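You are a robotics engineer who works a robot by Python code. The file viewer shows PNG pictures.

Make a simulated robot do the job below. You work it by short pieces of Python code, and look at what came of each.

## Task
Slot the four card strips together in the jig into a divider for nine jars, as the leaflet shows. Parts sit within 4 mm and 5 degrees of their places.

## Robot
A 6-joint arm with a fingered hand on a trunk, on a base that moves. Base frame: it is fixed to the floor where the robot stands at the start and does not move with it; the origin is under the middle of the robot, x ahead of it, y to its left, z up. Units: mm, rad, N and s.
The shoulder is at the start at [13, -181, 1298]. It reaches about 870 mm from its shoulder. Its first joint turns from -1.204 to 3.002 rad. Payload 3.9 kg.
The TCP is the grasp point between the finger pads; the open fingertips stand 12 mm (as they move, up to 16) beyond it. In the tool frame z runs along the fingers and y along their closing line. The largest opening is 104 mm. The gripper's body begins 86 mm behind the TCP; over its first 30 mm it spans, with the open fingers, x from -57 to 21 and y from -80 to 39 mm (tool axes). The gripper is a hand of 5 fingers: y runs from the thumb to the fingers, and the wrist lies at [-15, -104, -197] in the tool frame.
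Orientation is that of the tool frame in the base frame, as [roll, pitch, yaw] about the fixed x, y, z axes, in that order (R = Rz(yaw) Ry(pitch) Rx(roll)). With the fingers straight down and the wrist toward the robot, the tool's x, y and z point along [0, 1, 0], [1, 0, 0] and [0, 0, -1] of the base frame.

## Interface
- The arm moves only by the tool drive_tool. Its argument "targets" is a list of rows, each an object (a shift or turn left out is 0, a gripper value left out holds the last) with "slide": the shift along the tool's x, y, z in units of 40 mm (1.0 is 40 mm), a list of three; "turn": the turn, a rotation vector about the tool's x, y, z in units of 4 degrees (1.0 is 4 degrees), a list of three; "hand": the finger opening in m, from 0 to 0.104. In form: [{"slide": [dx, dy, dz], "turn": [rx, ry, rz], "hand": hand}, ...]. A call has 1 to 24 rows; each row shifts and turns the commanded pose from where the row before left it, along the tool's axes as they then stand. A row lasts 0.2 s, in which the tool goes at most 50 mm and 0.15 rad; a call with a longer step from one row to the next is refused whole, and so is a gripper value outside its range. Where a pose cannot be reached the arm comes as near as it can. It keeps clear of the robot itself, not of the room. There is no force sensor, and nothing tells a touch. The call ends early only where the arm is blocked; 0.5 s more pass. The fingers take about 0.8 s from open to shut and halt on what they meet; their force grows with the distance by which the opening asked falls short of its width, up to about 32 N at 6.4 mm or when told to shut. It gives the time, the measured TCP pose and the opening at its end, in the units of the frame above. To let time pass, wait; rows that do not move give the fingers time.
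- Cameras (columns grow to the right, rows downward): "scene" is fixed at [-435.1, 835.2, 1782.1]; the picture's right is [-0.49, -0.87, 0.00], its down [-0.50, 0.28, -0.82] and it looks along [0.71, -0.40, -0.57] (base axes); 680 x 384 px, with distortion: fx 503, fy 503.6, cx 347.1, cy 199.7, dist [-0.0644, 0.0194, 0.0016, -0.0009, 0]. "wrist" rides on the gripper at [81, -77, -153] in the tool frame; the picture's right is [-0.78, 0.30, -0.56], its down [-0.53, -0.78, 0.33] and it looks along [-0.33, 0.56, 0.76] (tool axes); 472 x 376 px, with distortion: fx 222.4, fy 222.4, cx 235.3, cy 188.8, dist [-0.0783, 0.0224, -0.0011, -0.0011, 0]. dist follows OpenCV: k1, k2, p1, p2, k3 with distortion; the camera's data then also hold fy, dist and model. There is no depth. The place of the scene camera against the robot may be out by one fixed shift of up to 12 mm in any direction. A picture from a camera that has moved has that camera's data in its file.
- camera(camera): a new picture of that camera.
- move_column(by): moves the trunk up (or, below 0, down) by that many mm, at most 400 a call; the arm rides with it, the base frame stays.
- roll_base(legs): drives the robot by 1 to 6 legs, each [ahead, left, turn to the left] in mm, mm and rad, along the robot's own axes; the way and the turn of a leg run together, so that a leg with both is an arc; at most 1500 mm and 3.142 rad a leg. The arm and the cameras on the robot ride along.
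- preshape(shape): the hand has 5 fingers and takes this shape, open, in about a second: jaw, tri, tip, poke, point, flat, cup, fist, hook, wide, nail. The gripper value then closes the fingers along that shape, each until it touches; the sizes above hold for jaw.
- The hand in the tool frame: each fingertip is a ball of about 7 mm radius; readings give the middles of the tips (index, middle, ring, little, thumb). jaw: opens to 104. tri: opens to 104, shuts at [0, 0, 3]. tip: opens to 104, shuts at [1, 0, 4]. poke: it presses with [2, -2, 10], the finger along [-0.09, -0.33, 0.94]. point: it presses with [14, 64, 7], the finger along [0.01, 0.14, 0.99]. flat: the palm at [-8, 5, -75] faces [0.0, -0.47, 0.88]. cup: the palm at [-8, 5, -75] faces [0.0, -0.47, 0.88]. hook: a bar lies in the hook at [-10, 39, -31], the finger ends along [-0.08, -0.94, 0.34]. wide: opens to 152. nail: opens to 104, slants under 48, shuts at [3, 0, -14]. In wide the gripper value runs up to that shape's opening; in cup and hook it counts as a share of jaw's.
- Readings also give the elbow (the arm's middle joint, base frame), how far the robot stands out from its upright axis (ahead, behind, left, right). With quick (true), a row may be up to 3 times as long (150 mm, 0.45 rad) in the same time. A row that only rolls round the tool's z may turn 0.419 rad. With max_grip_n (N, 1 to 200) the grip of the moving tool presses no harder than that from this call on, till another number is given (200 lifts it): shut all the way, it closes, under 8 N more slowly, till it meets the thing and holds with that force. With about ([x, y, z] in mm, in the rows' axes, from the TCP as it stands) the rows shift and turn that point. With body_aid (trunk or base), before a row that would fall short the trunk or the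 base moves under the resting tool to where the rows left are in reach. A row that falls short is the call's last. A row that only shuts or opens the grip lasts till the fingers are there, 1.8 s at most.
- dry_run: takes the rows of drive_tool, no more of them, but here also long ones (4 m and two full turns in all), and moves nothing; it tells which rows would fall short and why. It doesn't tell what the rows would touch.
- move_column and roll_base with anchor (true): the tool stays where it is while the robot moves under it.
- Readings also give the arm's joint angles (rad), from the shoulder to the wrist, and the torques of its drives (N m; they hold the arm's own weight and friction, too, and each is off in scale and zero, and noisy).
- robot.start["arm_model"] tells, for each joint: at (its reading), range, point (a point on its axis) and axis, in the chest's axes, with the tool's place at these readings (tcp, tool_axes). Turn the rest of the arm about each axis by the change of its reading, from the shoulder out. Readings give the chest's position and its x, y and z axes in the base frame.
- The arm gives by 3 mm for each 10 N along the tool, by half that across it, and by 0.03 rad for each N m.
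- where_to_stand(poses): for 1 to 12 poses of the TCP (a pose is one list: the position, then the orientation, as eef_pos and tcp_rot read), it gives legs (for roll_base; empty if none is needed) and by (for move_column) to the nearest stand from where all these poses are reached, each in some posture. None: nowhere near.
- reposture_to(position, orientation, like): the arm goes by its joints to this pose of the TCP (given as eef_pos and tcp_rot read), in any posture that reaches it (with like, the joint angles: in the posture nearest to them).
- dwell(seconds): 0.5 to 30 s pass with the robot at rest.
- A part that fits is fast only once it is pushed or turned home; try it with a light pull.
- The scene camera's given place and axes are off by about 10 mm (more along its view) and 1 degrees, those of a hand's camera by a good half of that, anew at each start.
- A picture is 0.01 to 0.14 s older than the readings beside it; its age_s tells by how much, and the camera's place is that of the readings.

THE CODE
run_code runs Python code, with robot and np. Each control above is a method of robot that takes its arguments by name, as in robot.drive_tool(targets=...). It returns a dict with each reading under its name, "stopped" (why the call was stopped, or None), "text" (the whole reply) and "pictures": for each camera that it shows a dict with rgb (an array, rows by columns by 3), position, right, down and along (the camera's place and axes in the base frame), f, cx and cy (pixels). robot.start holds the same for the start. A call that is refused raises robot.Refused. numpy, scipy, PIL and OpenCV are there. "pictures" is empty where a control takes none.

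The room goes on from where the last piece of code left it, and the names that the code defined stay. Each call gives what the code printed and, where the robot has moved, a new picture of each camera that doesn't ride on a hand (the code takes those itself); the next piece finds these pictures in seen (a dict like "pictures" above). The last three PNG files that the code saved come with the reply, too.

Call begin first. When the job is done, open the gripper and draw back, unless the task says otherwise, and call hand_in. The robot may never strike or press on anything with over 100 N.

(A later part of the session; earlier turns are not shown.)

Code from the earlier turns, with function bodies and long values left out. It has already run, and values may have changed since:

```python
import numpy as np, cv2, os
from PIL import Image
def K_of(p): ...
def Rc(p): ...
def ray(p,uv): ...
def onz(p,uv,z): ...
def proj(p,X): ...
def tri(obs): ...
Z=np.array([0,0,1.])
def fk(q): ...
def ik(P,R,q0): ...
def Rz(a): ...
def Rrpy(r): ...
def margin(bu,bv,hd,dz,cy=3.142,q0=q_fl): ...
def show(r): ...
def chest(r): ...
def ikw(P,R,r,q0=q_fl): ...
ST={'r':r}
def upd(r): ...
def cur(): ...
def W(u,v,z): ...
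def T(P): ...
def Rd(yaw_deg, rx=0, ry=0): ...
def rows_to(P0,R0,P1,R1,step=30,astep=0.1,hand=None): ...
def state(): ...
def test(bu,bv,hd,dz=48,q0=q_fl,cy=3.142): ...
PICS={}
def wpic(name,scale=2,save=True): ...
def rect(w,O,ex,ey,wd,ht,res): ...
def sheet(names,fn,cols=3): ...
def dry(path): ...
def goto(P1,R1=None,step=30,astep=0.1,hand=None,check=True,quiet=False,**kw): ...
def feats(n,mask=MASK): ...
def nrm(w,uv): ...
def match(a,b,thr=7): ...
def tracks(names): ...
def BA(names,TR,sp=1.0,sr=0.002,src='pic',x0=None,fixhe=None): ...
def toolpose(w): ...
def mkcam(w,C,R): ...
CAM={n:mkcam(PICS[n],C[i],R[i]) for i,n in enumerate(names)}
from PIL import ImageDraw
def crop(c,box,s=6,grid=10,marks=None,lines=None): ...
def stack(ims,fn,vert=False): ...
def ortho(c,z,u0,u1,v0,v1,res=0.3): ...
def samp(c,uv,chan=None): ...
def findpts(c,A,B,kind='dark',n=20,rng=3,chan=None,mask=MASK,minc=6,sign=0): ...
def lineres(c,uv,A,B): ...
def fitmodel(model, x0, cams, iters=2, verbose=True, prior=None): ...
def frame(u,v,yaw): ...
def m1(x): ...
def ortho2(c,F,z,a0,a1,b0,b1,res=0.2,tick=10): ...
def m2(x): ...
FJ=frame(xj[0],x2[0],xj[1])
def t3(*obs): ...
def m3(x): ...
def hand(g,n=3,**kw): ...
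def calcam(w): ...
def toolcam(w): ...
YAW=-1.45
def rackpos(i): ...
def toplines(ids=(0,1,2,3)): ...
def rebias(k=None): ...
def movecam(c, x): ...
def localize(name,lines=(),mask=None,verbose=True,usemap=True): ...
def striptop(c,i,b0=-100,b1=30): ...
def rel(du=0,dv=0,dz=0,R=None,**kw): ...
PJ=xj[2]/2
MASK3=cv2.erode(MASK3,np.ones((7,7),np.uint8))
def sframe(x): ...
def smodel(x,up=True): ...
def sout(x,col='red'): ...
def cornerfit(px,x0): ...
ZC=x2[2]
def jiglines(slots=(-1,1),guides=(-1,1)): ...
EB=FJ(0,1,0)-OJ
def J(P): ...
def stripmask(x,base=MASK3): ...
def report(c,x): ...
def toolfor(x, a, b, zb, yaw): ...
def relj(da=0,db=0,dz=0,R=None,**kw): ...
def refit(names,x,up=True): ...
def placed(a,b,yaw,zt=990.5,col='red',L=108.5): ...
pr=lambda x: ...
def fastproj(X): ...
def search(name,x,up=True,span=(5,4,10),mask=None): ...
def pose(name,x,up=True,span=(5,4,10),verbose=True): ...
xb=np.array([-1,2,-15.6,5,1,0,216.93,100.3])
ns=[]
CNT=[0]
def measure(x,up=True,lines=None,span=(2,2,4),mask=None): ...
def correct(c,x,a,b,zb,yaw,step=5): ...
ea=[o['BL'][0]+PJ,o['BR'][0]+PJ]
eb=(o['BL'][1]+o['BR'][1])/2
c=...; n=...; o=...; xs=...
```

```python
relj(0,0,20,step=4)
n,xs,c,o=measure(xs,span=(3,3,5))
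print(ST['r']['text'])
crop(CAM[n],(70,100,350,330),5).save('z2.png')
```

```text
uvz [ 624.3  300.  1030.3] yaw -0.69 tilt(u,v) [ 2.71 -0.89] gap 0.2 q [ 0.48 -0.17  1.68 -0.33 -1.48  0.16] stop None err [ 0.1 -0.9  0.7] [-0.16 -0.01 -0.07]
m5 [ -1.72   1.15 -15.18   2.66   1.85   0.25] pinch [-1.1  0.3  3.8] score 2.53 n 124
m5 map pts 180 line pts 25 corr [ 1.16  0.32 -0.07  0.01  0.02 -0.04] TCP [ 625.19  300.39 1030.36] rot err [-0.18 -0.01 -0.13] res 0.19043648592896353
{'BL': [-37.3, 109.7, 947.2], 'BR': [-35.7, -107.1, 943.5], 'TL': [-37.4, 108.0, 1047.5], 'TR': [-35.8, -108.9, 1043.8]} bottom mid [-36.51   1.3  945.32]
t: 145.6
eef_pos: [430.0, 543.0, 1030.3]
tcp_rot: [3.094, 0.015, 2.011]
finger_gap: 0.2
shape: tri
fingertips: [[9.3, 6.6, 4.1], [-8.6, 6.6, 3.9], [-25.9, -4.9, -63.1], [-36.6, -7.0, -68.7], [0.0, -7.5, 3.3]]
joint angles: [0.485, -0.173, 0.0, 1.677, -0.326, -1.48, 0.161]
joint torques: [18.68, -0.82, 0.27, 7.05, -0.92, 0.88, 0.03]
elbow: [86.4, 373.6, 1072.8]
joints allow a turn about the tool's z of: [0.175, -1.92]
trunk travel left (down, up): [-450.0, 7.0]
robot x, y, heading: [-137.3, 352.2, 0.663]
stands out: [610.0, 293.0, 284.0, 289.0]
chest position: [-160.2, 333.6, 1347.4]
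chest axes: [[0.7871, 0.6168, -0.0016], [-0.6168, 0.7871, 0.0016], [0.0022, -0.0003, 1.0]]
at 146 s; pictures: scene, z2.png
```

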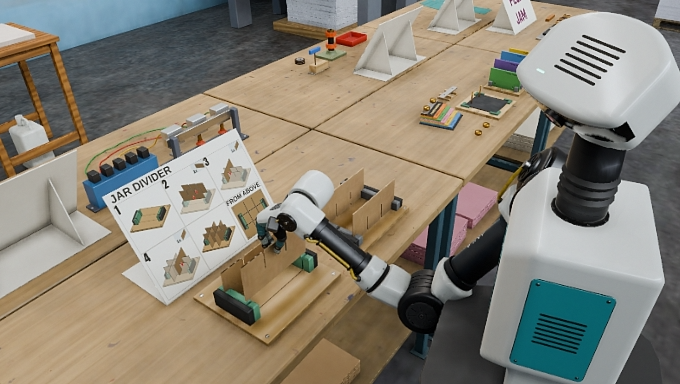

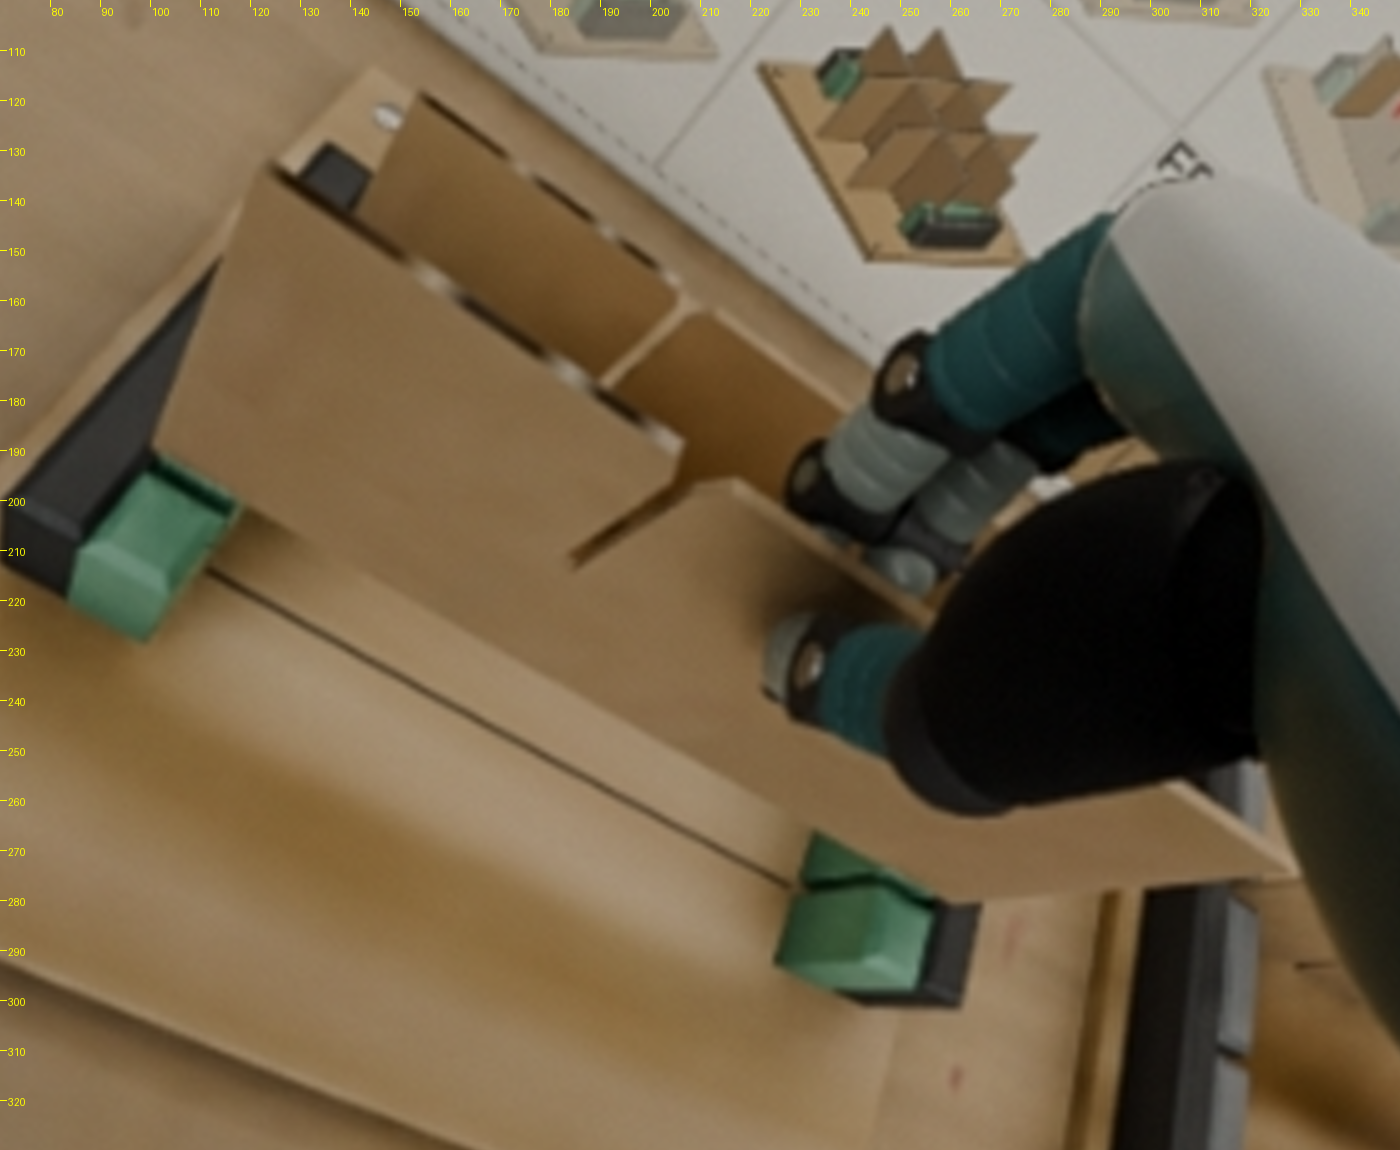

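```python
def align(x,a,zb,tol=0.5,tries=5,b=0.0):
    n,x,c,o=measure(x)
    for k in range(tries):
        ea=[o['BL'][0]-a,o['BR'][0]-a];eb=(o['BL'][1]+o['BR'][1])/2-b;dz=o['BL'][2]-o['BR'][2]
        if max(np.abs(ea))<tol and abs(eb)<tol and abs(dz)<1.5 and abs(o['BL'][2]-zb)<2.5: print('aligned');return n,x,c,o,True
        correct(c,x,a,b,zb,0);n,x,c,o=measure(x)
    return n,x,c,o,False
n,xs,c,o,ok=align(xs,-PJ,ZC+6,b=-0.2)
if ok:
    relj(0,0,-12,step=2)
    n,xs,c,o=measure(xs)
crop(CAM[n],(70,100,350,330),5).save('z2.png')
```

```text
m6 [ -1.68   1.18 -15.08   2.67   1.85   0.26] pinch [-1.1  0.3  3.9] score 2.58 n 126
m6 map pts 183 line pts 25 corr [ 1.19  0.32  0.02  0.01  0.04 -0.04] TCP [ 625.22  300.4  1030.45] rot err [-0.18  0.01 -0.13] res 0.19229668198288583
{'BL': [-37.3, 109.8, 947.2], 'BR': [-35.7, -107.1, 943.5], 'TL': [-37.3, 108.1, 1047.4], 'TR': [-35.7, -108.8, 1043.8]} bottom mid [-36.48   1.34 945.32]
uvz [ 624.6  299.1 1024. ] yaw -1.40 tilt(u,v) [ 2.51 -1.78] gap 0.2 q [ 0.48 -0.18  1.66 -0.35 -1.47  0.17] stop None err [ 0.4 -1.7 -1. ] [-0.05  0.12 -0.4 ]
m7 [ -1.45   1.29 -14.93   2.69   1.71   0.32] pinch [-0.9  0.4  4. ] score 2.59 n 126
m7 map pts 168 line pts 25 corr [ 1.05 -0.04  0.68  0.05 -0.09  0.11] TCP [ 625.97  299.71 1025.66] rot err [ 0.06  0.07 -0.25] res 0.19311150969820104
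{'BL': [-35.4, 108.0, 940.6], 'BR': [-36.1, -108.9, 940.2], 'TL': [-35.3, 107.8, 1040.9], 'TR': [-36.0, -109.1, 1040.5]} bottom mid [-35.78  -0.43 940.37]
uvz [ 623.3  299.2 1025.9] yaw -0.70 tilt(u,v) [ 2.7  -1.98] gap 0.2 q [ 0.48 -0.18  1.67 -0.35 -1.46  0.15] stop None err [-0.  -2.   0.5] [-0.17  0.03  0.11]
m8 [ -1.37   1.3  -14.93   2.7    1.67   0.35] pinch [-0.8  0.4  4. ] score 2.58 n 126
m8 map pts 169 line pts 25 corr [ 0.64  0.74  0.36  0.04 -0.05  0.03] TCP [ 624.15  300.11 1026.24] rot err [-0.2  -0.05  0.1 ] res 0.1979669166056634
{'BL': [-37.9, 107.9, 940.4], 'BR': [-36.7, -109.1, 941.5], 'TL': [-38.1, 108.4, 1040.7], 'TR': [-36.9, -108.5, 1041.8]} bottom mid [-37.3   -0.6  940.96]
uvz [ 623.5  299.8 1026.5] yaw -1.18 tilt(u,v) [ 2.35 -1.6 ] gap 0.5 q [ 0.48 -0.18  1.66 -0.35 -1.47  0.17] stop None err [-0.8 -1.3  1.4] [-0.05  0.26 -0.05]
m9 [ -1.5    1.28 -14.96   2.67   1.77   0.23] pinch [-0.9  0.4  4. ] score 2.58 n 125
m9 map pts 184 line pts 25 corr [ 0.54  0.06 -0.02  0.   -0.03 -0.01] TCP [ 624.88  300.4  1026.44] rot err [-0.03  0.23 -0.11] res 0.1880224373122829
{'BL': [-37.0, 108.9, 941.7], 'BR': [-37.3, -108.0, 940.7], 'TL': [-36.5, 108.4, 1042.0], 'TR': [-36.9, -108.5, 1041.0]} bottom mid [-37.15   0.42 941.18]
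uvz [ 624.6  300.1 1025.9] yaw -1.27 tilt(u,v) [ 3.03 -1.73] gap 1.0 q [ 0.48 -0.18  1.67 -0.35 -1.46  0.16] stop None err [ 0.1 -0.8  1.3] [ 0.07 -0.17 -0.23]
m10 [ -2.09   1.11 -14.98   2.03   3.64  -0.71] pinch [-0.9  0.4  4. ] score 2.60 n 126
m10 map pts 173 line pts 25 corr [ 0.61 -0.44  0.23  0.06 -0.03 -0.  ] TCP [ 625.18  299.69 1025.61] rot err [ 0.18 -0.16 -0.2 ] res 0.1963723188342267
{'BL': [-36.7, 110.7, 944.4], 'BR': [-33.2, -106.1, 936.6], 'TL': [-38.5, 107.1, 1044.6], 'TR': [-35.0, -109.7, 1036.8]} bottom mid [-34.98   2.32 940.45]
uvz [ 625.2  300.5 1025.9] yaw -2.07 tilt(u,v) [ 2.12 -3.86] gap 1.0 q [ 0.49 -0.2   1.64 -0.41 -1.47  0.16] stop None err [ 0.7 -1.   1. ] [ 0.02 -0.38 -0.21]
m11 [ -2.11   1.05 -15.     1.99   3.67  -0.71] pinch [-0.9  0.4  4. ] score 2.58 n 125
m11 map pts 178 line pts 25 corr [-0.03  0.07 -0.05 -0.02  0.03  0.05] TCP [ 625.1   300.84 1025.61] rot err [ 0.01 -0.31 -0.2 ] res 0.20041726256097536
{'BL': [-36.4, 108.6, 940.2], 'BR': [-36.4, -108.3, 940.7], 'TL': [-36.7, 108.9, 1040.5], 'TR': [-36.7, -108.1, 1041.0]} bottom mid [-36.36   0.15 940.45]
at 149 s; pictures: scene, z2.png
```

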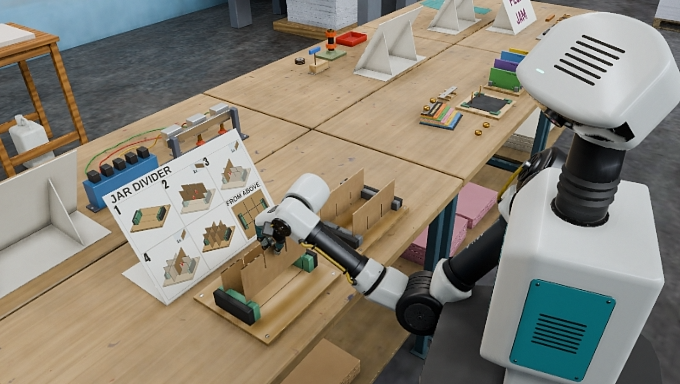

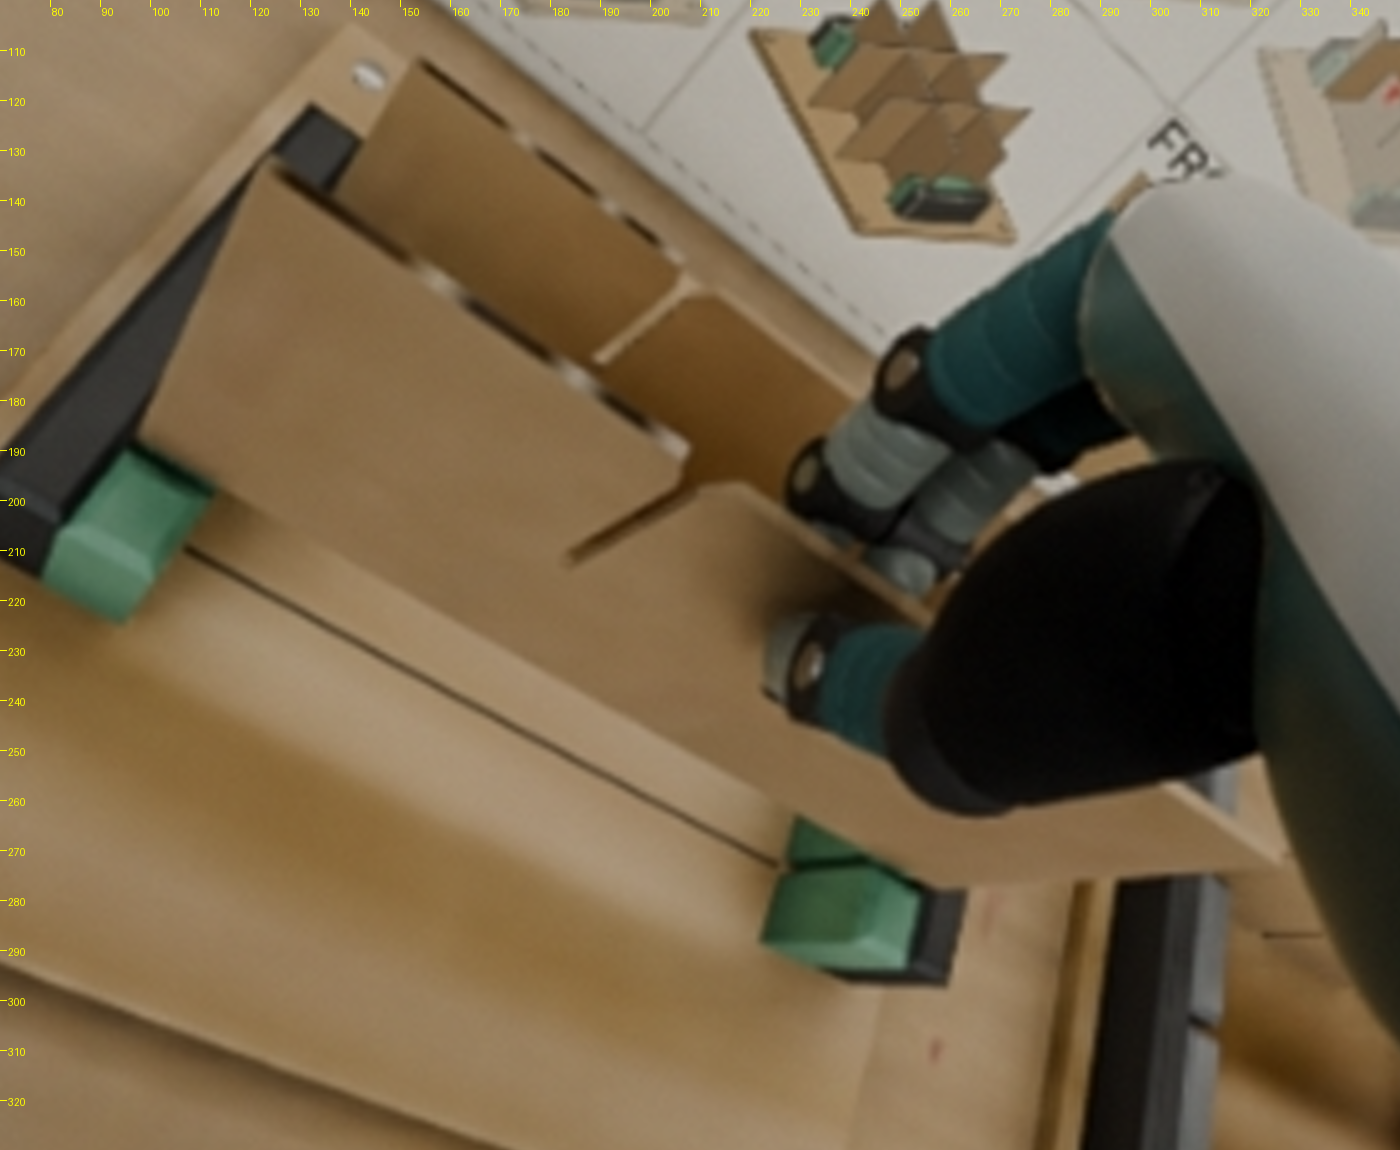

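```python
n,xs,c,o,ok=align(xs,-PJ,ZC+6,b=0,tries=2)
if ok:
    relj(0,0,-12,step=2)
    n,xs,c,o=measure(xs)
crop(CAM[n],(70,100,350,330),5).save('z2.png')
```

```text
m12 [ -2.12   1.06 -15.02   2.     3.66  -0.72] pinch [-0.9  0.4  3.9] score 2.61 n 125
m12 map pts 167 line pts 25 corr [ 0.02  0.02 -0.06 -0.01  0.04  0.05] TCP [ 625.14  300.8  1025.61] rot err [ 0.01 -0.3  -0.2 ] res 0.2143523693805899
{'BL': [-36.4, 108.6, 940.2], 'BR': [-36.3, -108.4, 940.7], 'TL': [-36.7, 108.8, 1040.5], 'TR': [-36.6, -108.1, 1041.0]} bottom mid [-36.35   0.1  940.46]
aligned
uvz [ 625.   300.6 1015.6] yaw -2.07 tilt(u,v) [ 2.12 -3.86] gap 1.0 q [ 0.48 -0.2   1.62 -0.41 -1.43  0.17] stop None err [ 0.5 -0.9  2.7] [ 0.02 -0.38 -0.21]
m13 [ -2.14   1.05 -15.04   1.98   3.68  -0.75] pinch [-0.9  0.4  3.9] score 2.56 n 127
m13 map pts 177 line pts 25 corr [ 0.57 -0.17 -1.19 -0.03  0.   -0.04] TCP [ 625.48  300.56 1014.02] rot err [-0.01 -0.31 -0.28] res 0.21739429674706898
{'BL': [-35.9, 108.3, 928.6], 'BR': [-36.0, -108.6, 929.2], 'TL': [-36.2, 108.6, 1028.9], 'TR': [-36.4, -108.4, 1029.5]} bottom mid [-35.96  -0.15 928.91]
at 150 s; pictures: scene, z2.png
```

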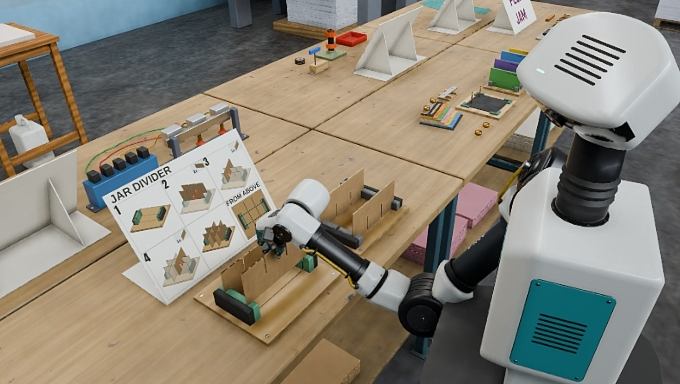

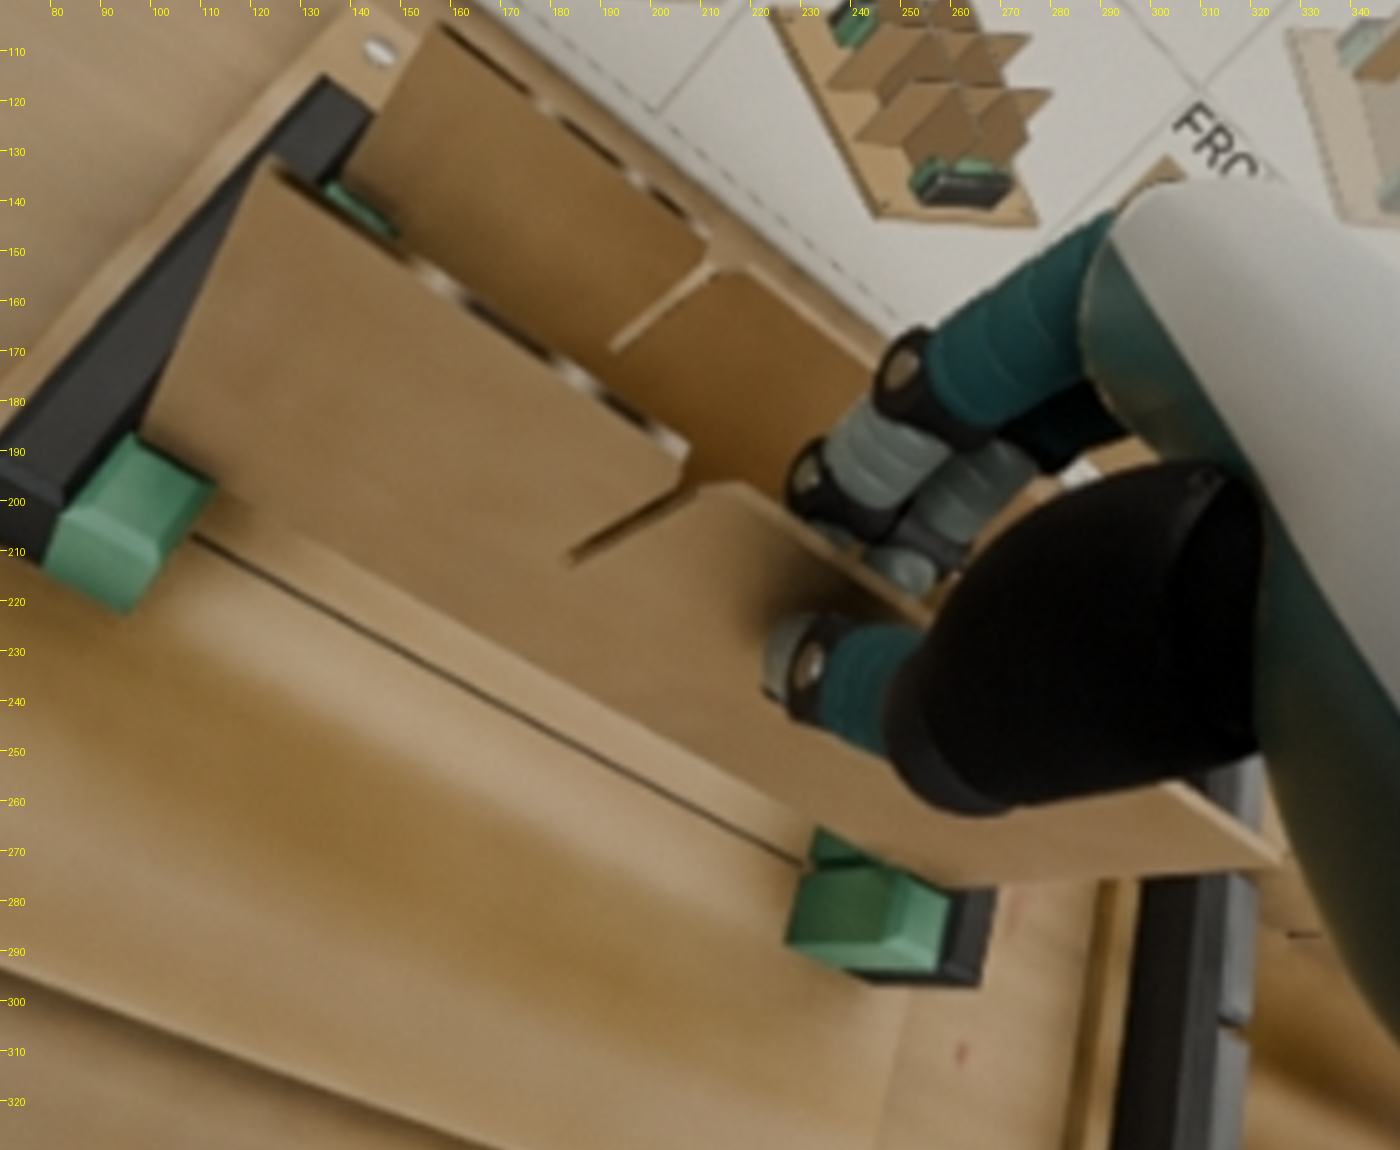

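```python
r=relj(-0.3,0,-15,step=3);n,xs,c,o=measure(xs)
if r is not None and abs(o['BL'][2]-o['BR'][2])<3:
    r=relj(0,0,-17,step=3);n,xs,c,o=measure(xs)
crop(CAM[n],(70,100,350,330),5).save('z2.png')
```

```text
uvz [624.5 300.8 998.2] yaw -2.07 tilt(u,v) [ 2.12 -3.86] gap 0.0 q [ 0.45 -0.19  1.59 -0.41 -1.39  0.19] stop None err [ 0.3 -0.7  0.3] [ 0.02 -0.38 -0.21]
m14 [ -1.9    1.09 -14.8    2.26   2.88  -1.01] pinch [-0.9  0.3  4.2] score 2.51 n 117
m14 map pts 175 line pts 27 corr [ 0.32 -0.12 -0.94  0.03  0.04 -0.01] TCP [625.3  300.87 997.66] rot err [ 0.03 -0.32 -0.26] res 0.21035539874210962
{'BL': [-37.0, 107.5, 910.6], 'BR': [-36.2, -109.4, 914.0], 'TL': [-36.8, 109.1, 1010.9], 'TR': [-36.1, -107.8, 1014.3]} bottom mid [-36.6   -0.97 912.3 ]
at 152 s; pictures: scene, z2.png
```

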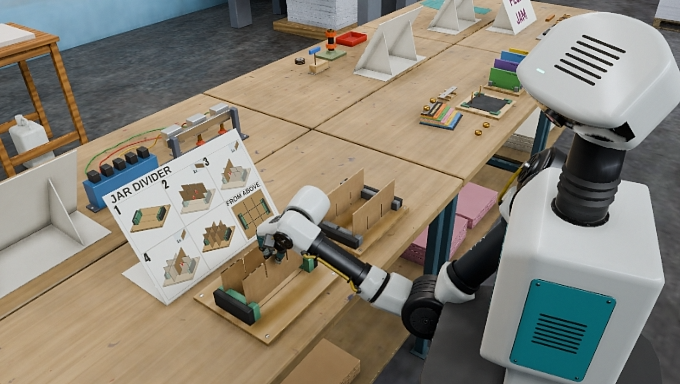

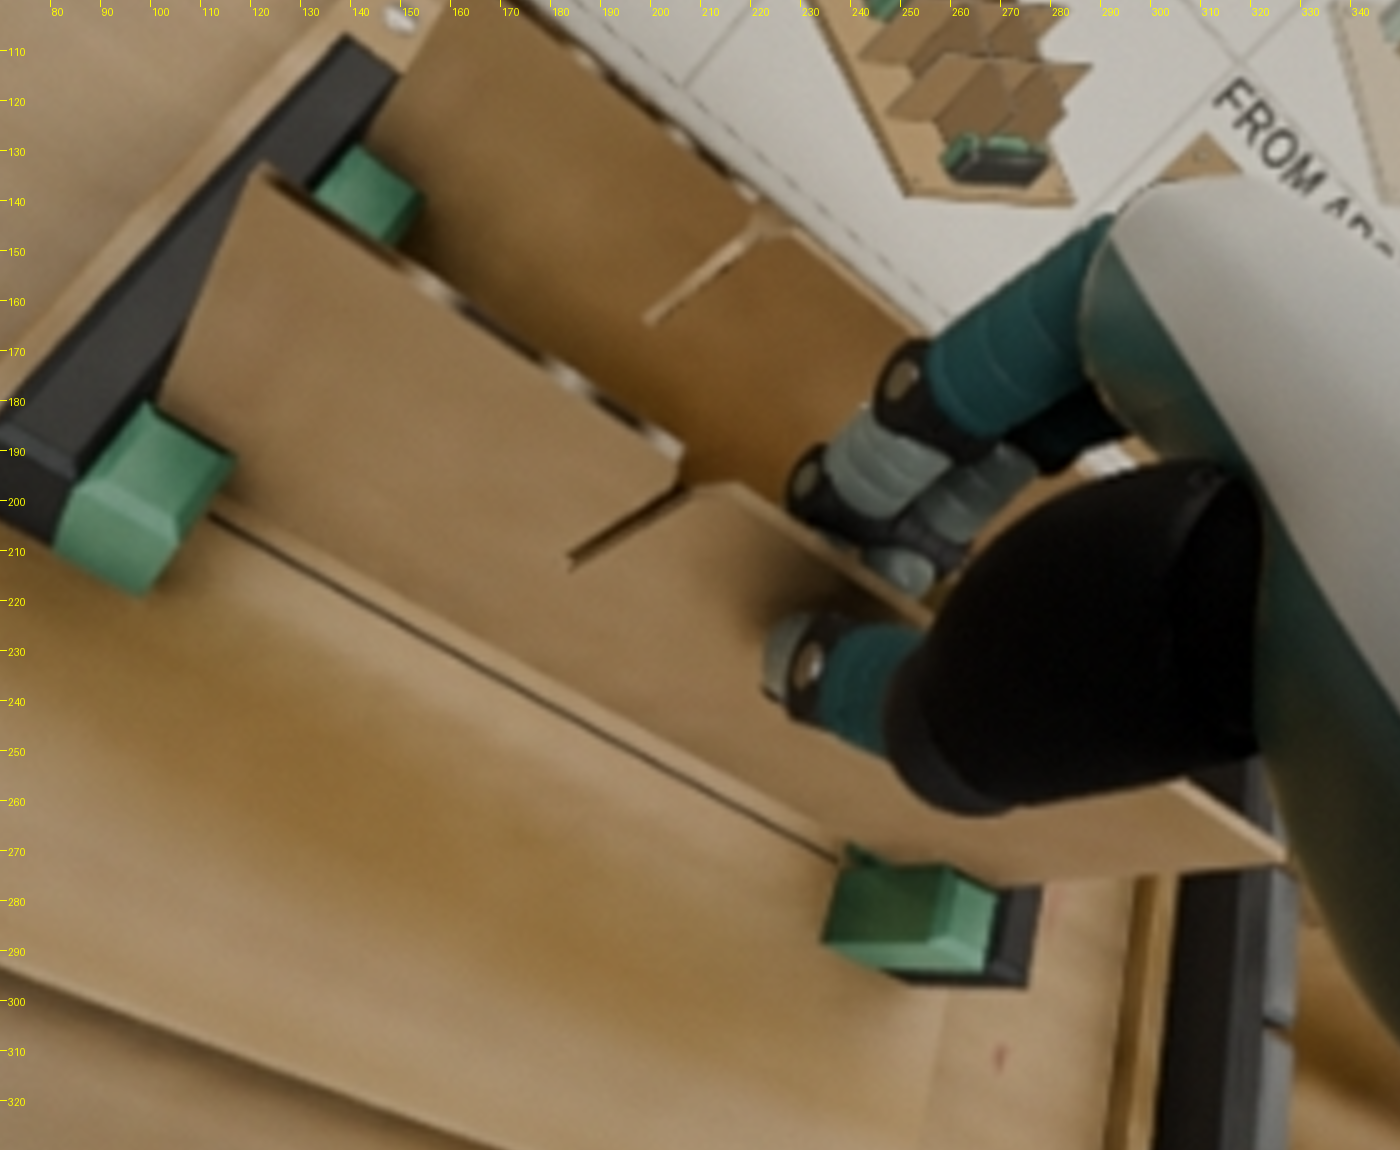

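```python
r=relj(0,-0.5,-10,step=2.5);n,xs,c,o=measure(xs)
if r is not None and abs(o['BL'][2]-o['BR'][2])<5:
    r=relj(0,0,-11,step=2.5);n,xs,c,o=measure(xs)
print(ST['r']['joint torques'])
crop(CAM[n],(70,100,350,330),5).save('z2.png')
```

```text
uvz [623.9 301.1 987.6] yaw -2.07 tilt(u,v) [ 2.12 -3.86] gap 0.0 q [ 0.44 -0.19  1.58 -0.4  -1.36  0.2 ] stop None err [-0.3  0.1 -0.3] [ 0.02 -0.38 -0.21]
m15 [ -3.58  -0.46 -16.76   3.15   5.14  -2.19] pinch [-1.9 -1.5  2.1] score 2.52 n 115
m15 map pts 175 line pts 4 corr [ 0.85 -0.91 -0.02 -0.04  0.04  0.01] TCP [625.31 300.36 987.73] rot err [ 0.02 -0.32 -0.22] res 0.21493531690033774
{'BL': [-42.6, 109.3, 906.9], 'BR': [-37.2, -107.5, 901.9], 'TL': [-40.8, 107.0, 1007.2], 'TR': [-35.4, -109.8, 1002.1]} bottom mid [-39.86   0.87 904.41]
[18.76, -0.86, 0.22, 6.74, -1.27, 0.97, 0.12]
at 153 s; pictures: scene, z2.png
```

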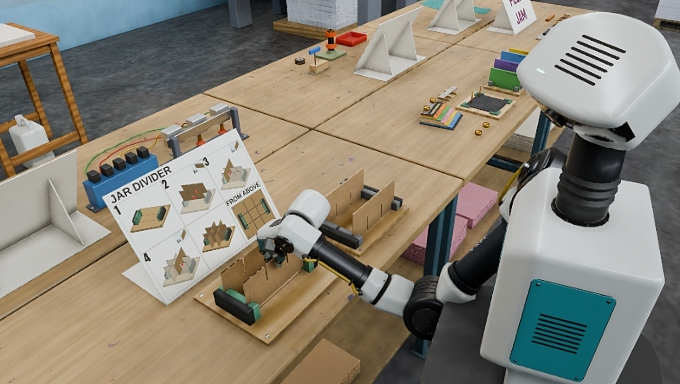

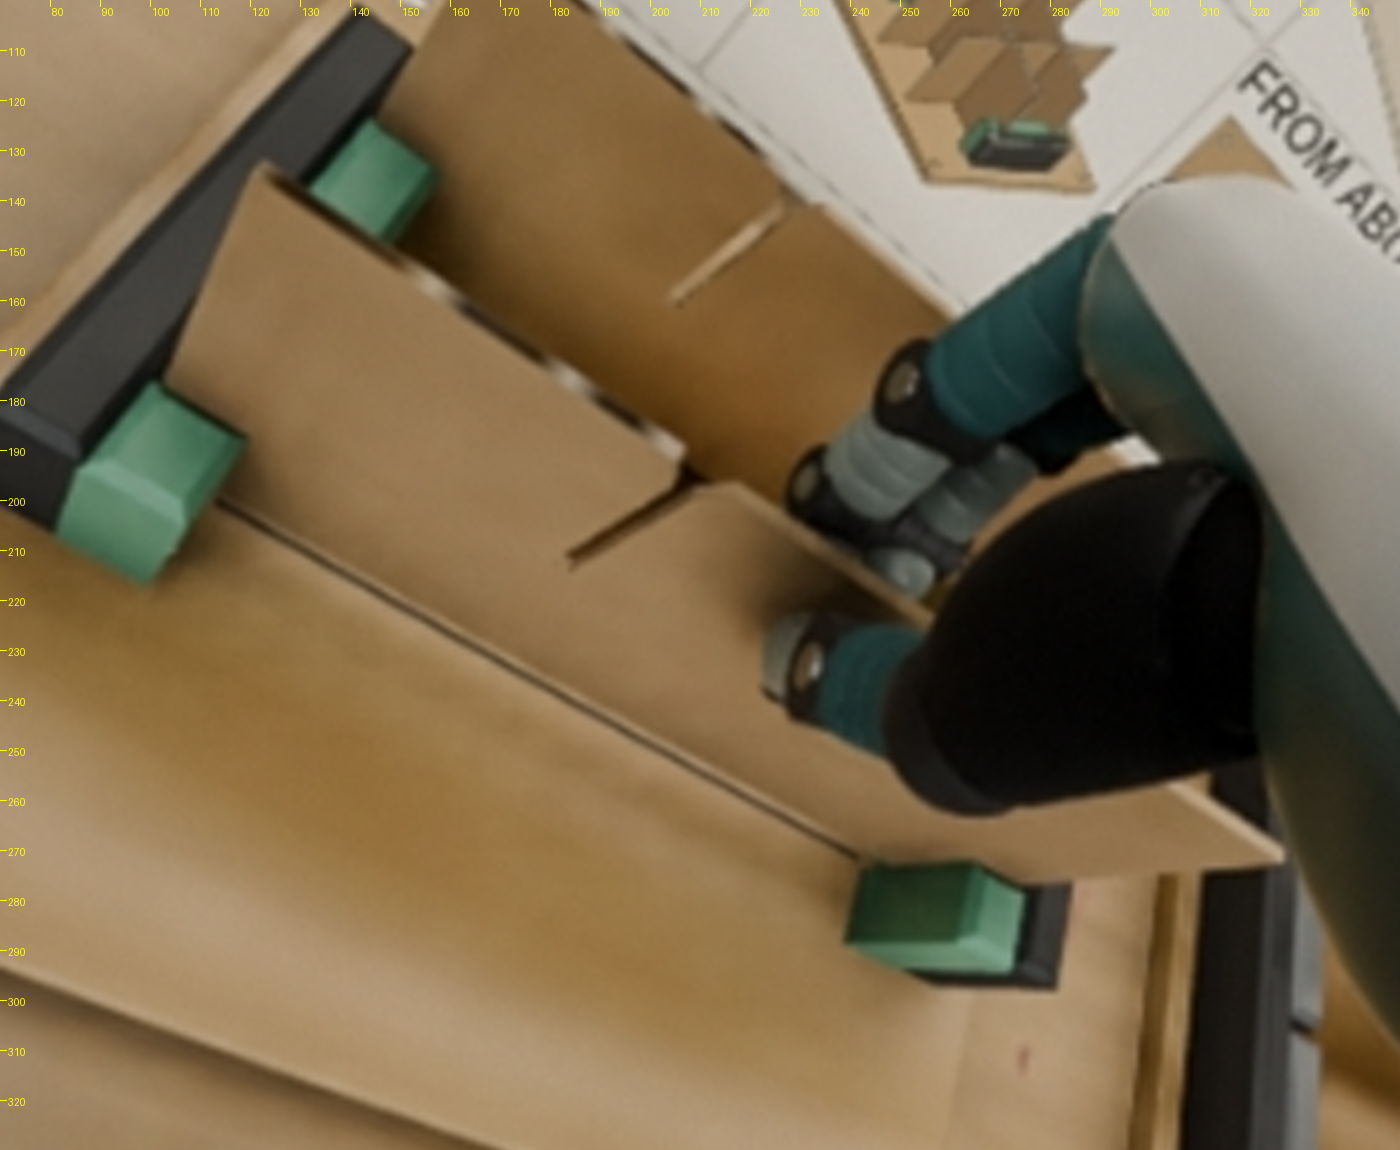

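```python
r=relj(0,0,-13,step=2.5);wpic('n1',save=False);c=localize('n1',mask=MASK3);print(ST['r']['joint torques'])
a=crop(PICS['n1'],(80,110,340,310),3)
hand(12,2);hand(30,2)
relj(0,0,50,step=12)
wpic('n2',save=False);c=localize('n2')
a.save('z1.png')
crop(c,(70,100,350,330),5,lines=placed(PJ,0,0)+placed(-PJ,0,0)).save('z2.png')
```

```text
uvz [625.8 299.8 974.8] yaw -2.07 tilt(u,v) [ 2.18 -3.86] gap 0.0 q [ 0.43 -0.19  1.56 -0.41 -1.33  0.21] stop None err [ 1.7 -1.2 -0.1] [ 0.01 -0.43 -0.2 ]
n1 map pts 175 line pts 0 corr [-0.32  0.91  0.29 -0.02  0.05  0.  ] TCP [625.26 300.93 975.63] rot err [-0.01 -0.37 -0.28] res 0.23927456645650738
[17.42, -1.32, -0.09, 5.71, -0.76, 0.52, 0.2]
gap 12.0 [[8.7, 12.5, 4.5], [-9.4, 13.7, 4.0], [-25.5, -6.6, -56.0], [-35.7, -8.2, -61.4], [-0.6, -14.3, 2.9]] None
gap 28.6 [[9.6, 22.2, 4.2], [-9.4, 21.7, 4.2], [-25.0, -6.8, -55.2], [-36.1, -7.5, -60.8], [-1.0, -23.2, 3.3]] None
uvz [ 623.5  300.5 1022.5] yaw -2.07 tilt(u,v) [ 2.12 -3.86] gap 28.6 q [ 0.49 -0.2   1.64 -0.41 -1.46  0.17] stop None err [-0.7 -0.5 -2.4] [ 0.02 -0.38 -0.21]
n2 map pts 174 line pts 0 corr [ 0.71 -0.69  0.55  0.01 -0.01 -0.04] TCP [ 624.33  300.57 1023.19] rot err [ 0.01 -0.35 -0.25] res 0.18924924313978347
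at 159 s; pictures: scene, z1.png, z2.png
```

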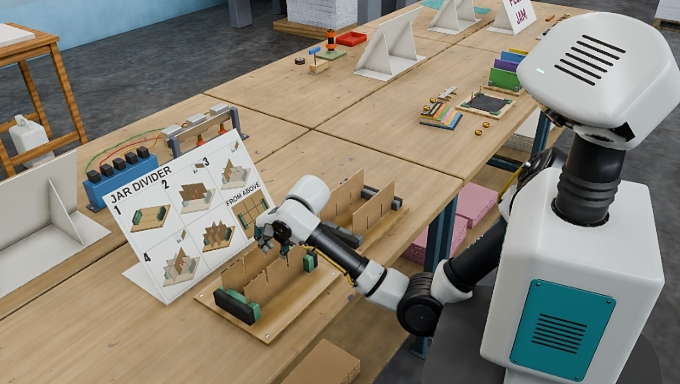

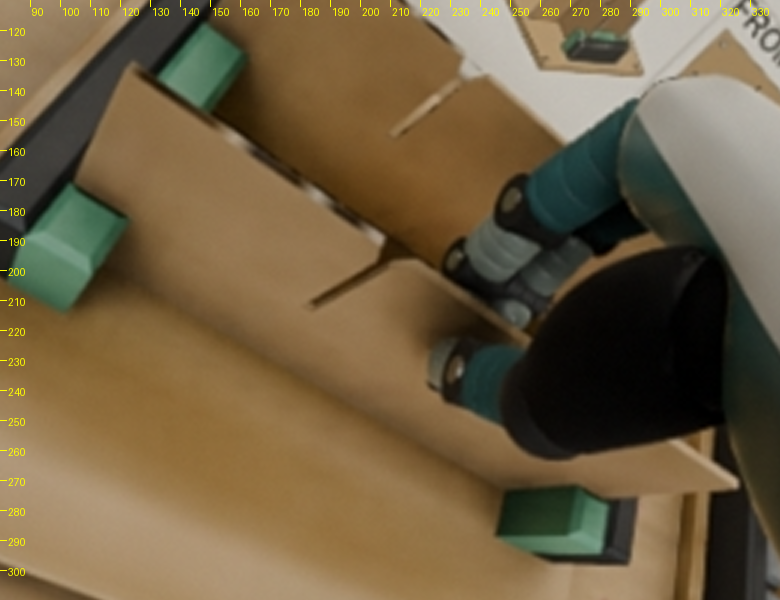

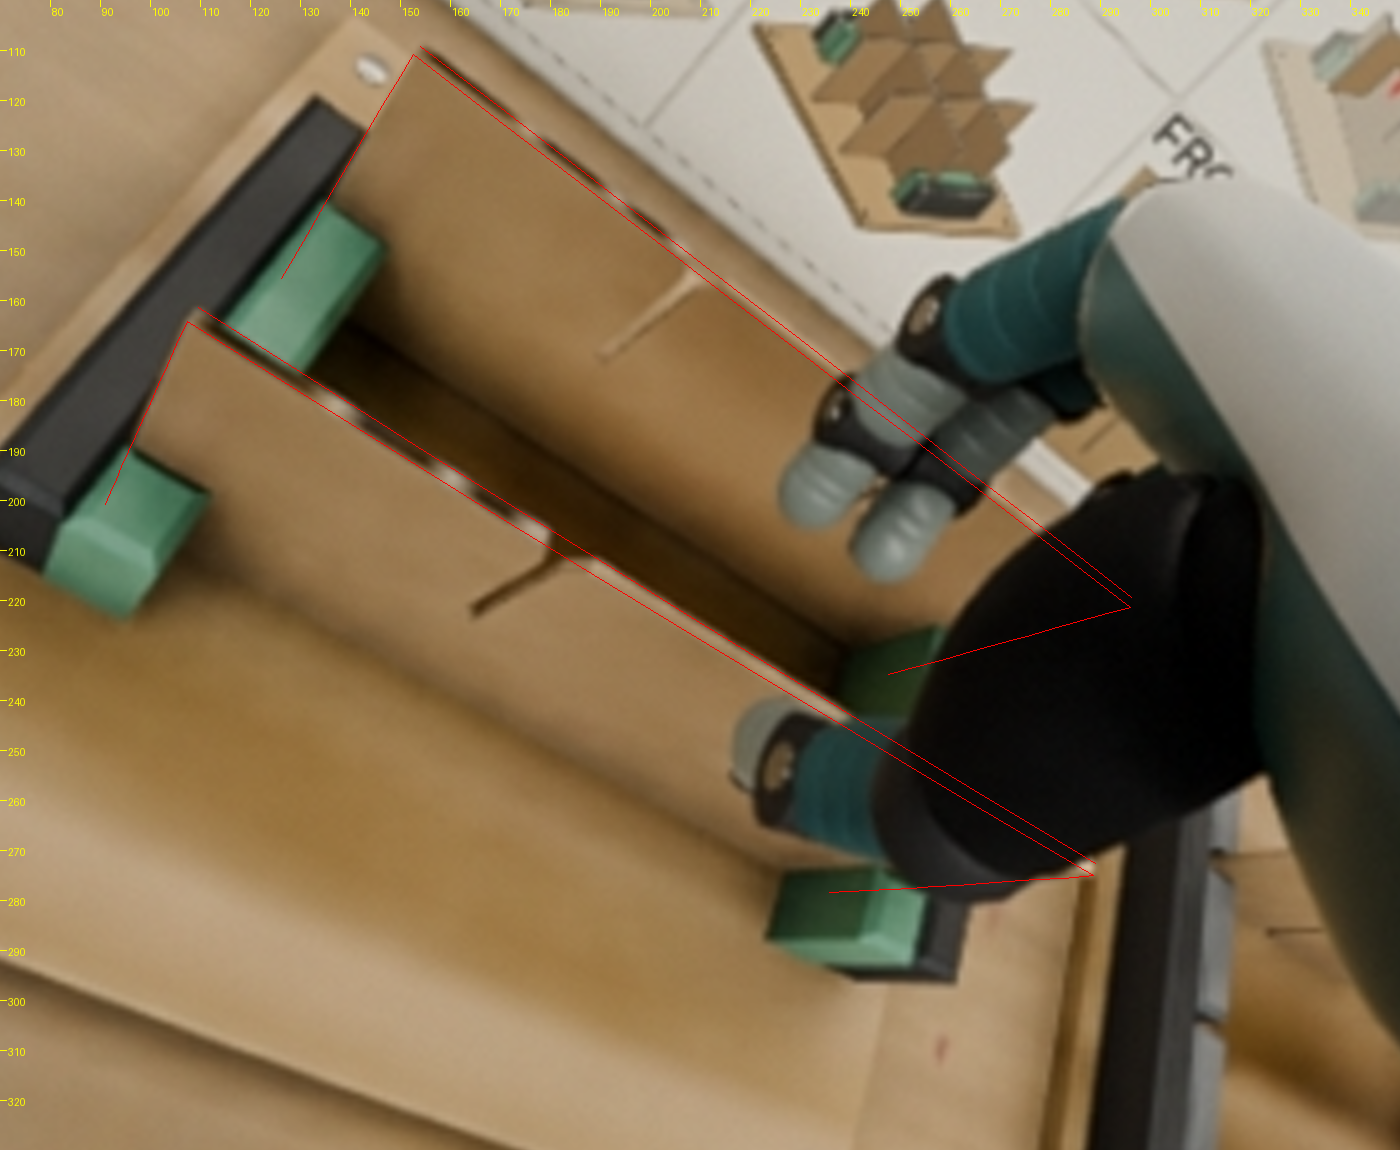

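```python
relj(0,0,25,R=Rd(YAW))
views=[('p1',FJ(-10,-40,1045),Rd(20)),('p2',FJ(-10,-10,1030),Rd(55)),('p3',FJ(0,36.5,1025),Rd(88.6)),('p4',FJ(0,36.5,1084),Rd(88.6)),('p5',FJ(0,-36.5,1084),Rd(88.6)),('p6',FJ(0,-36.5,1025),Rd(88.6)),('p7',FJ(30,-70,1025),Rd(70)),('p8',FJ(-30,-70,1030),Rd(0))]
for n,P,R in views:
    r=goto(P,R)
    if r is not None: wpic(n,save=False);localize(n)
sheet([v[0] for v in views],'sheet.png')
```

```text
uvz [ 623.1  299.7 1046.6] yaw -1.59 tilt(u,v) [ 0.14 -0.35] gap 28.6 q [ 0.54 -0.17  1.67 -0.32 -1.57  0.17] stop None err [-1.1 -1.3 -3.3] [-0.35 -0.14 -0.14]
uvz [ 649.4  256.4 1044.9] yaw 20.12 tilt(u,v) [0.14 0.05] gap 28.6 q [ 0.58  0.09  1.64  0.17 -1.58 -0.1 ] stop None err [-1.8 -2.2 -0.1] [ 0.05 -0.14  0.12]
p1 map pts 182 line pts 0 corr [ 1.04  0.72 -0.26 -0.02  0.06 -0.06] TCP [ 651.47  256.93 1044.73] rot err [-0.02 -0.01  0.  ] res 0.17920407972738597
uvz [ 651.8  287.4 1030.3] yaw 54.96 tilt(u,v) [0.18 0.06] gap 28.6 q [ 0.68  0.16  1.47  0.58 -1.64 -0.62] stop None err [-0.1 -1.2  0.3] [ 0.06 -0.18 -0.04]
p2 map pts 120 line pts 0 corr [-0.06  0.07  0.29  0.02  0.08 -0.03] TCP [ 652.07  287.65 1030.14] rot err [ 0.07 -0.05 -0.13] res 0.150067092401035
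uvz [ 663.4  334.6 1024.7] yaw 88.60 tilt(u,v) [-0.06 -0.15] gap 28.6 q [ 0.95  0.09  0.99  0.7  -1.76 -1.21] stop None err [ 0.3 -0.3 -0.3] [-0.15  0.06  0.  ]
p3 map pts 40 line pts 0 corr [-0.49 -0.31  0.23  0.02 -0.02 -0.03] TCP [ 663.88  334.32 1025.38] rot err [-0.12  0.06 -0.08] res 0.2330150498416792
uvz [ 663.7  336.2 1084.3] yaw 88.26 tilt(u,v) [-0.   -0.15] gap 28.6 q [ 1.    0.09  1.08  0.72 -1.87 -1.11] stop None err [0.6 1.3 0.3] [-0.15  0.   -0.34]
p4 map pts 63 line pts 0 corr [ 0.11 -0.1  -0.22 -0.05  0.    0.13] TCP [ 664.06  335.41 1084.12] rot err [-0.19  0.07 -0.21] res 0.1953991718671153
uvz [ 661.4  259.2 1083.9] yaw 88.26 tilt(u,v) [-0.12 -0.09] gap 28.6 q [ 0.97  0.24  1.11  0.84 -1.92 -1.16] stop None err [ 0.1 -2.8 -0.1] [-0.09  0.12 -0.34]
p5 map pts 68 line pts 0 corr [-0.19  0.46 -0.16 -0.01  0.05  0.1 ] TCP [ 661.61  260.13 1083.04] rot err [-0.07  0.11 -0.22] res 0.2502787555012045
uvz [ 663.   261.9 1025.6] yaw 88.26 tilt(u,v) [-0.12 -0.14] gap 28.6 q [ 0.92  0.23  1.02  0.81 -1.8  -1.25] stop None err [ 1.7 -0.1  0.6] [-0.15  0.12 -0.34]
p6 map pts 54 line pts 0 corr [-0.31 -0.12 -0.12 -0.03 -0.03  0.05] TCP [ 662.54  261.97 1025.6 ] rot err [-0.11  0.09 -0.22] res 0.24815986648100496
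uvz [ 691.1  227.3 1026.1] yaw 69.81 tilt(u,v) [-0.01 -0.03] gap 28.6 q [ 0.9   0.29  1.03  0.78 -1.64 -1.03] stop None err [ 0.6 -0.4  1.1] [-0.03  0.01 -0.19]
p7 map pts 114 line pts 0 corr [-0.84  0.31 -0.43 -0.01  0.08  0.04] TCP [ 690.92  227.55 1026.1 ] rot err [-0.06  0.12 -0.11] res 0.20388127124039707
uvz [ 630.3  229.2 1030.3] yaw -0.04 tilt(u,v) [ 0.55 -0.12] gap 28.6 q [ 0.48  0.07  1.72 -0.07 -1.56  0.18] stop None err [-0.2 -0.   0.3] [-0.11 -0.55 -0.05]
p8 map pts 184 line pts 0 corr [ 0.55 -1.04  0.54  0.04  0.02 -0.02] TCP [ 630.25  228.05 1031.07] rot err [-0.09 -0.46 -0.04] res 0.16880132373772155
at 173 s; pictures: scene, sheet.png
```

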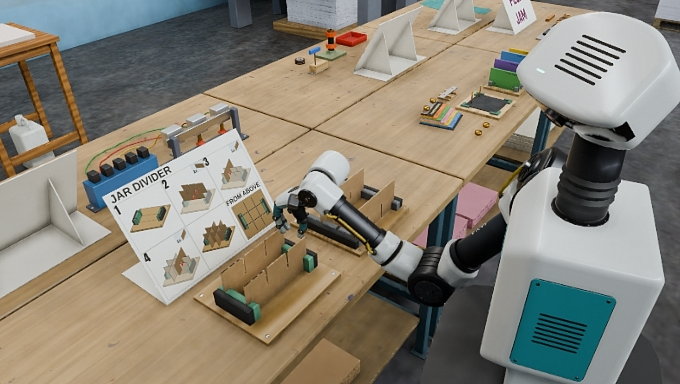

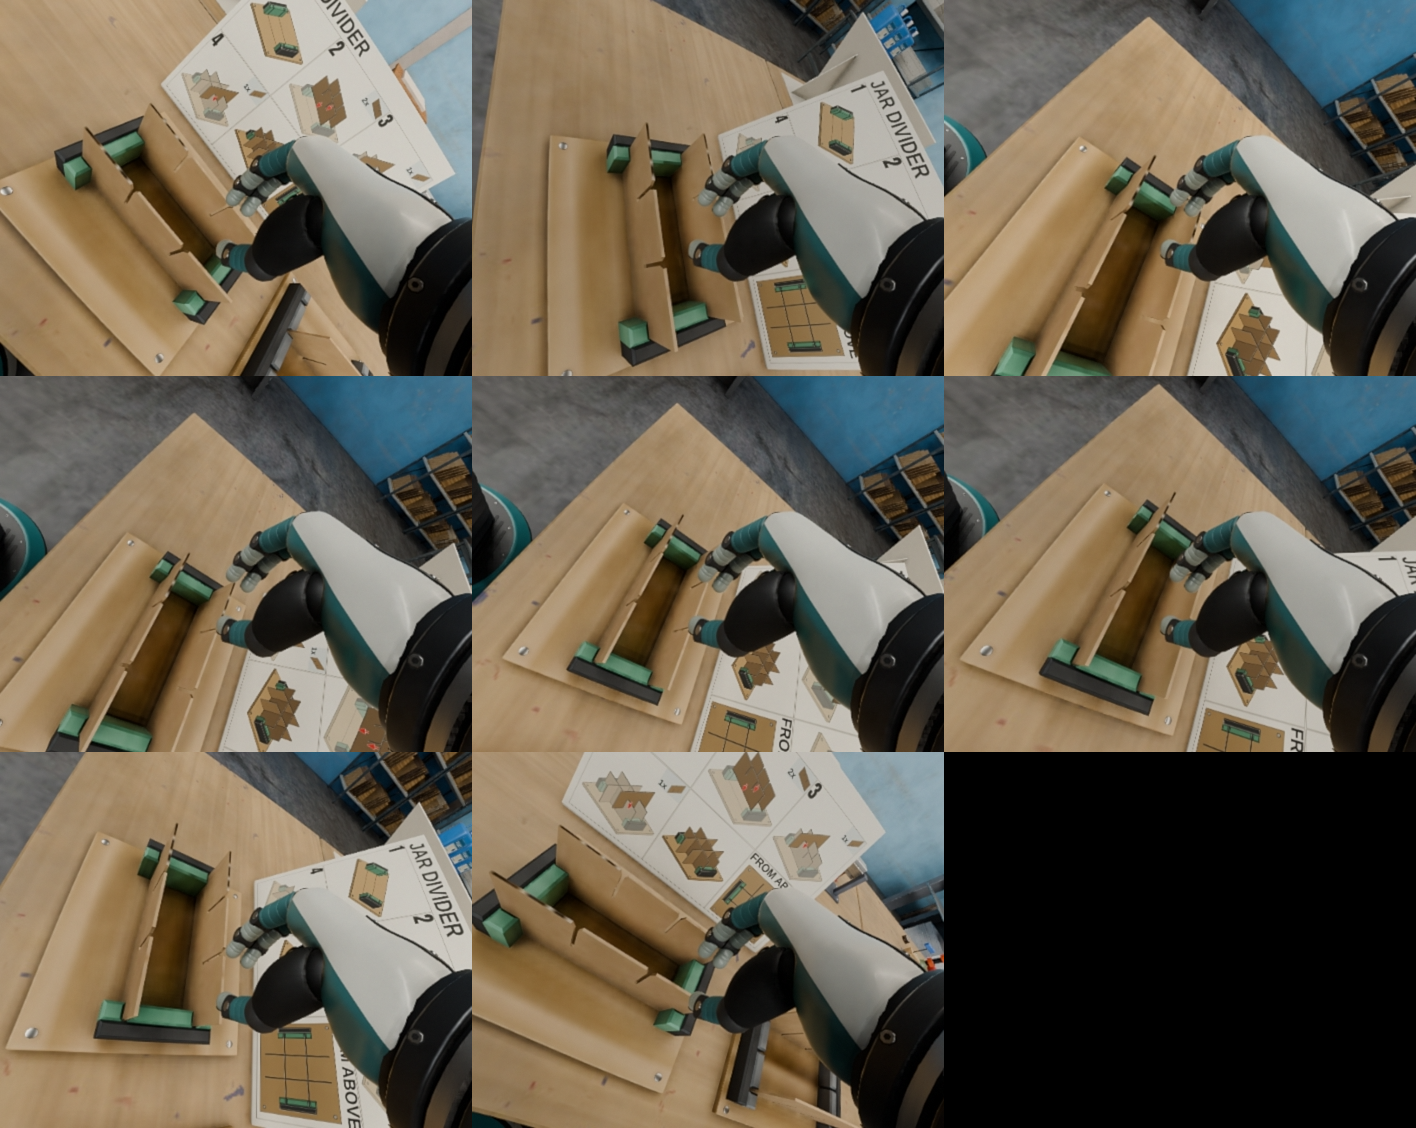

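```python
def face(c,a,b0,b1,z0,z1,res=0.2):
    im=Image.fromarray(rect(c,FJ(a,b1,z1),-EB,-Z,b1-b0,z1-z0,res));d=ImageDraw.Draw(im)
    for v in range(int(np.ceil(b0/10)*10),int(b1),10): d.line([((b1-v)/res,0),((b1-v)/res,8)],fill='yellow');d.text(((b1-v)/res+2,8),str(v),fill='yellow')
    for u in range(int(np.ceil(z0/10)*10),int(z1),10): d.line([(0,(z1-u)/res),(8,(z1-u)/res)],fill='yellow');d.text((10,(z1-u)/res-4),str(u),fill='yellow')
    for s in(-1,1): d.line([((b1-s*PJ)/res,0),((b1-s*PJ)/res,im.height)],fill='red')
    return im
stack([stack([face(CAM[n],s*PJ-1.5,-65,65,930,1000) for s in(-1,1)],None) for n in('p8','p1','p2')],'z1.png',True)
def top(c):
    im=ortho2(c,FJ,990.5,-50,50,-65,65,0.2);d=ImageDraw.Draw(im)
    for s in(-1,1):
        d.line([((65-s*PJ)/.2,0),((65-s*PJ)/.2,500)],fill='red');d.line([(0,(50-s*PJ)/.2),(650,(50-s*PJ)/.2)],fill='red')
    return im
stack([stack([top(CAM[n]) for n in ns],None) for ns in(('p8','p2'),('p3','p6'))],'z2.png',True)
```

```text
at 173 s; pictures: z1.png, z2.png
```

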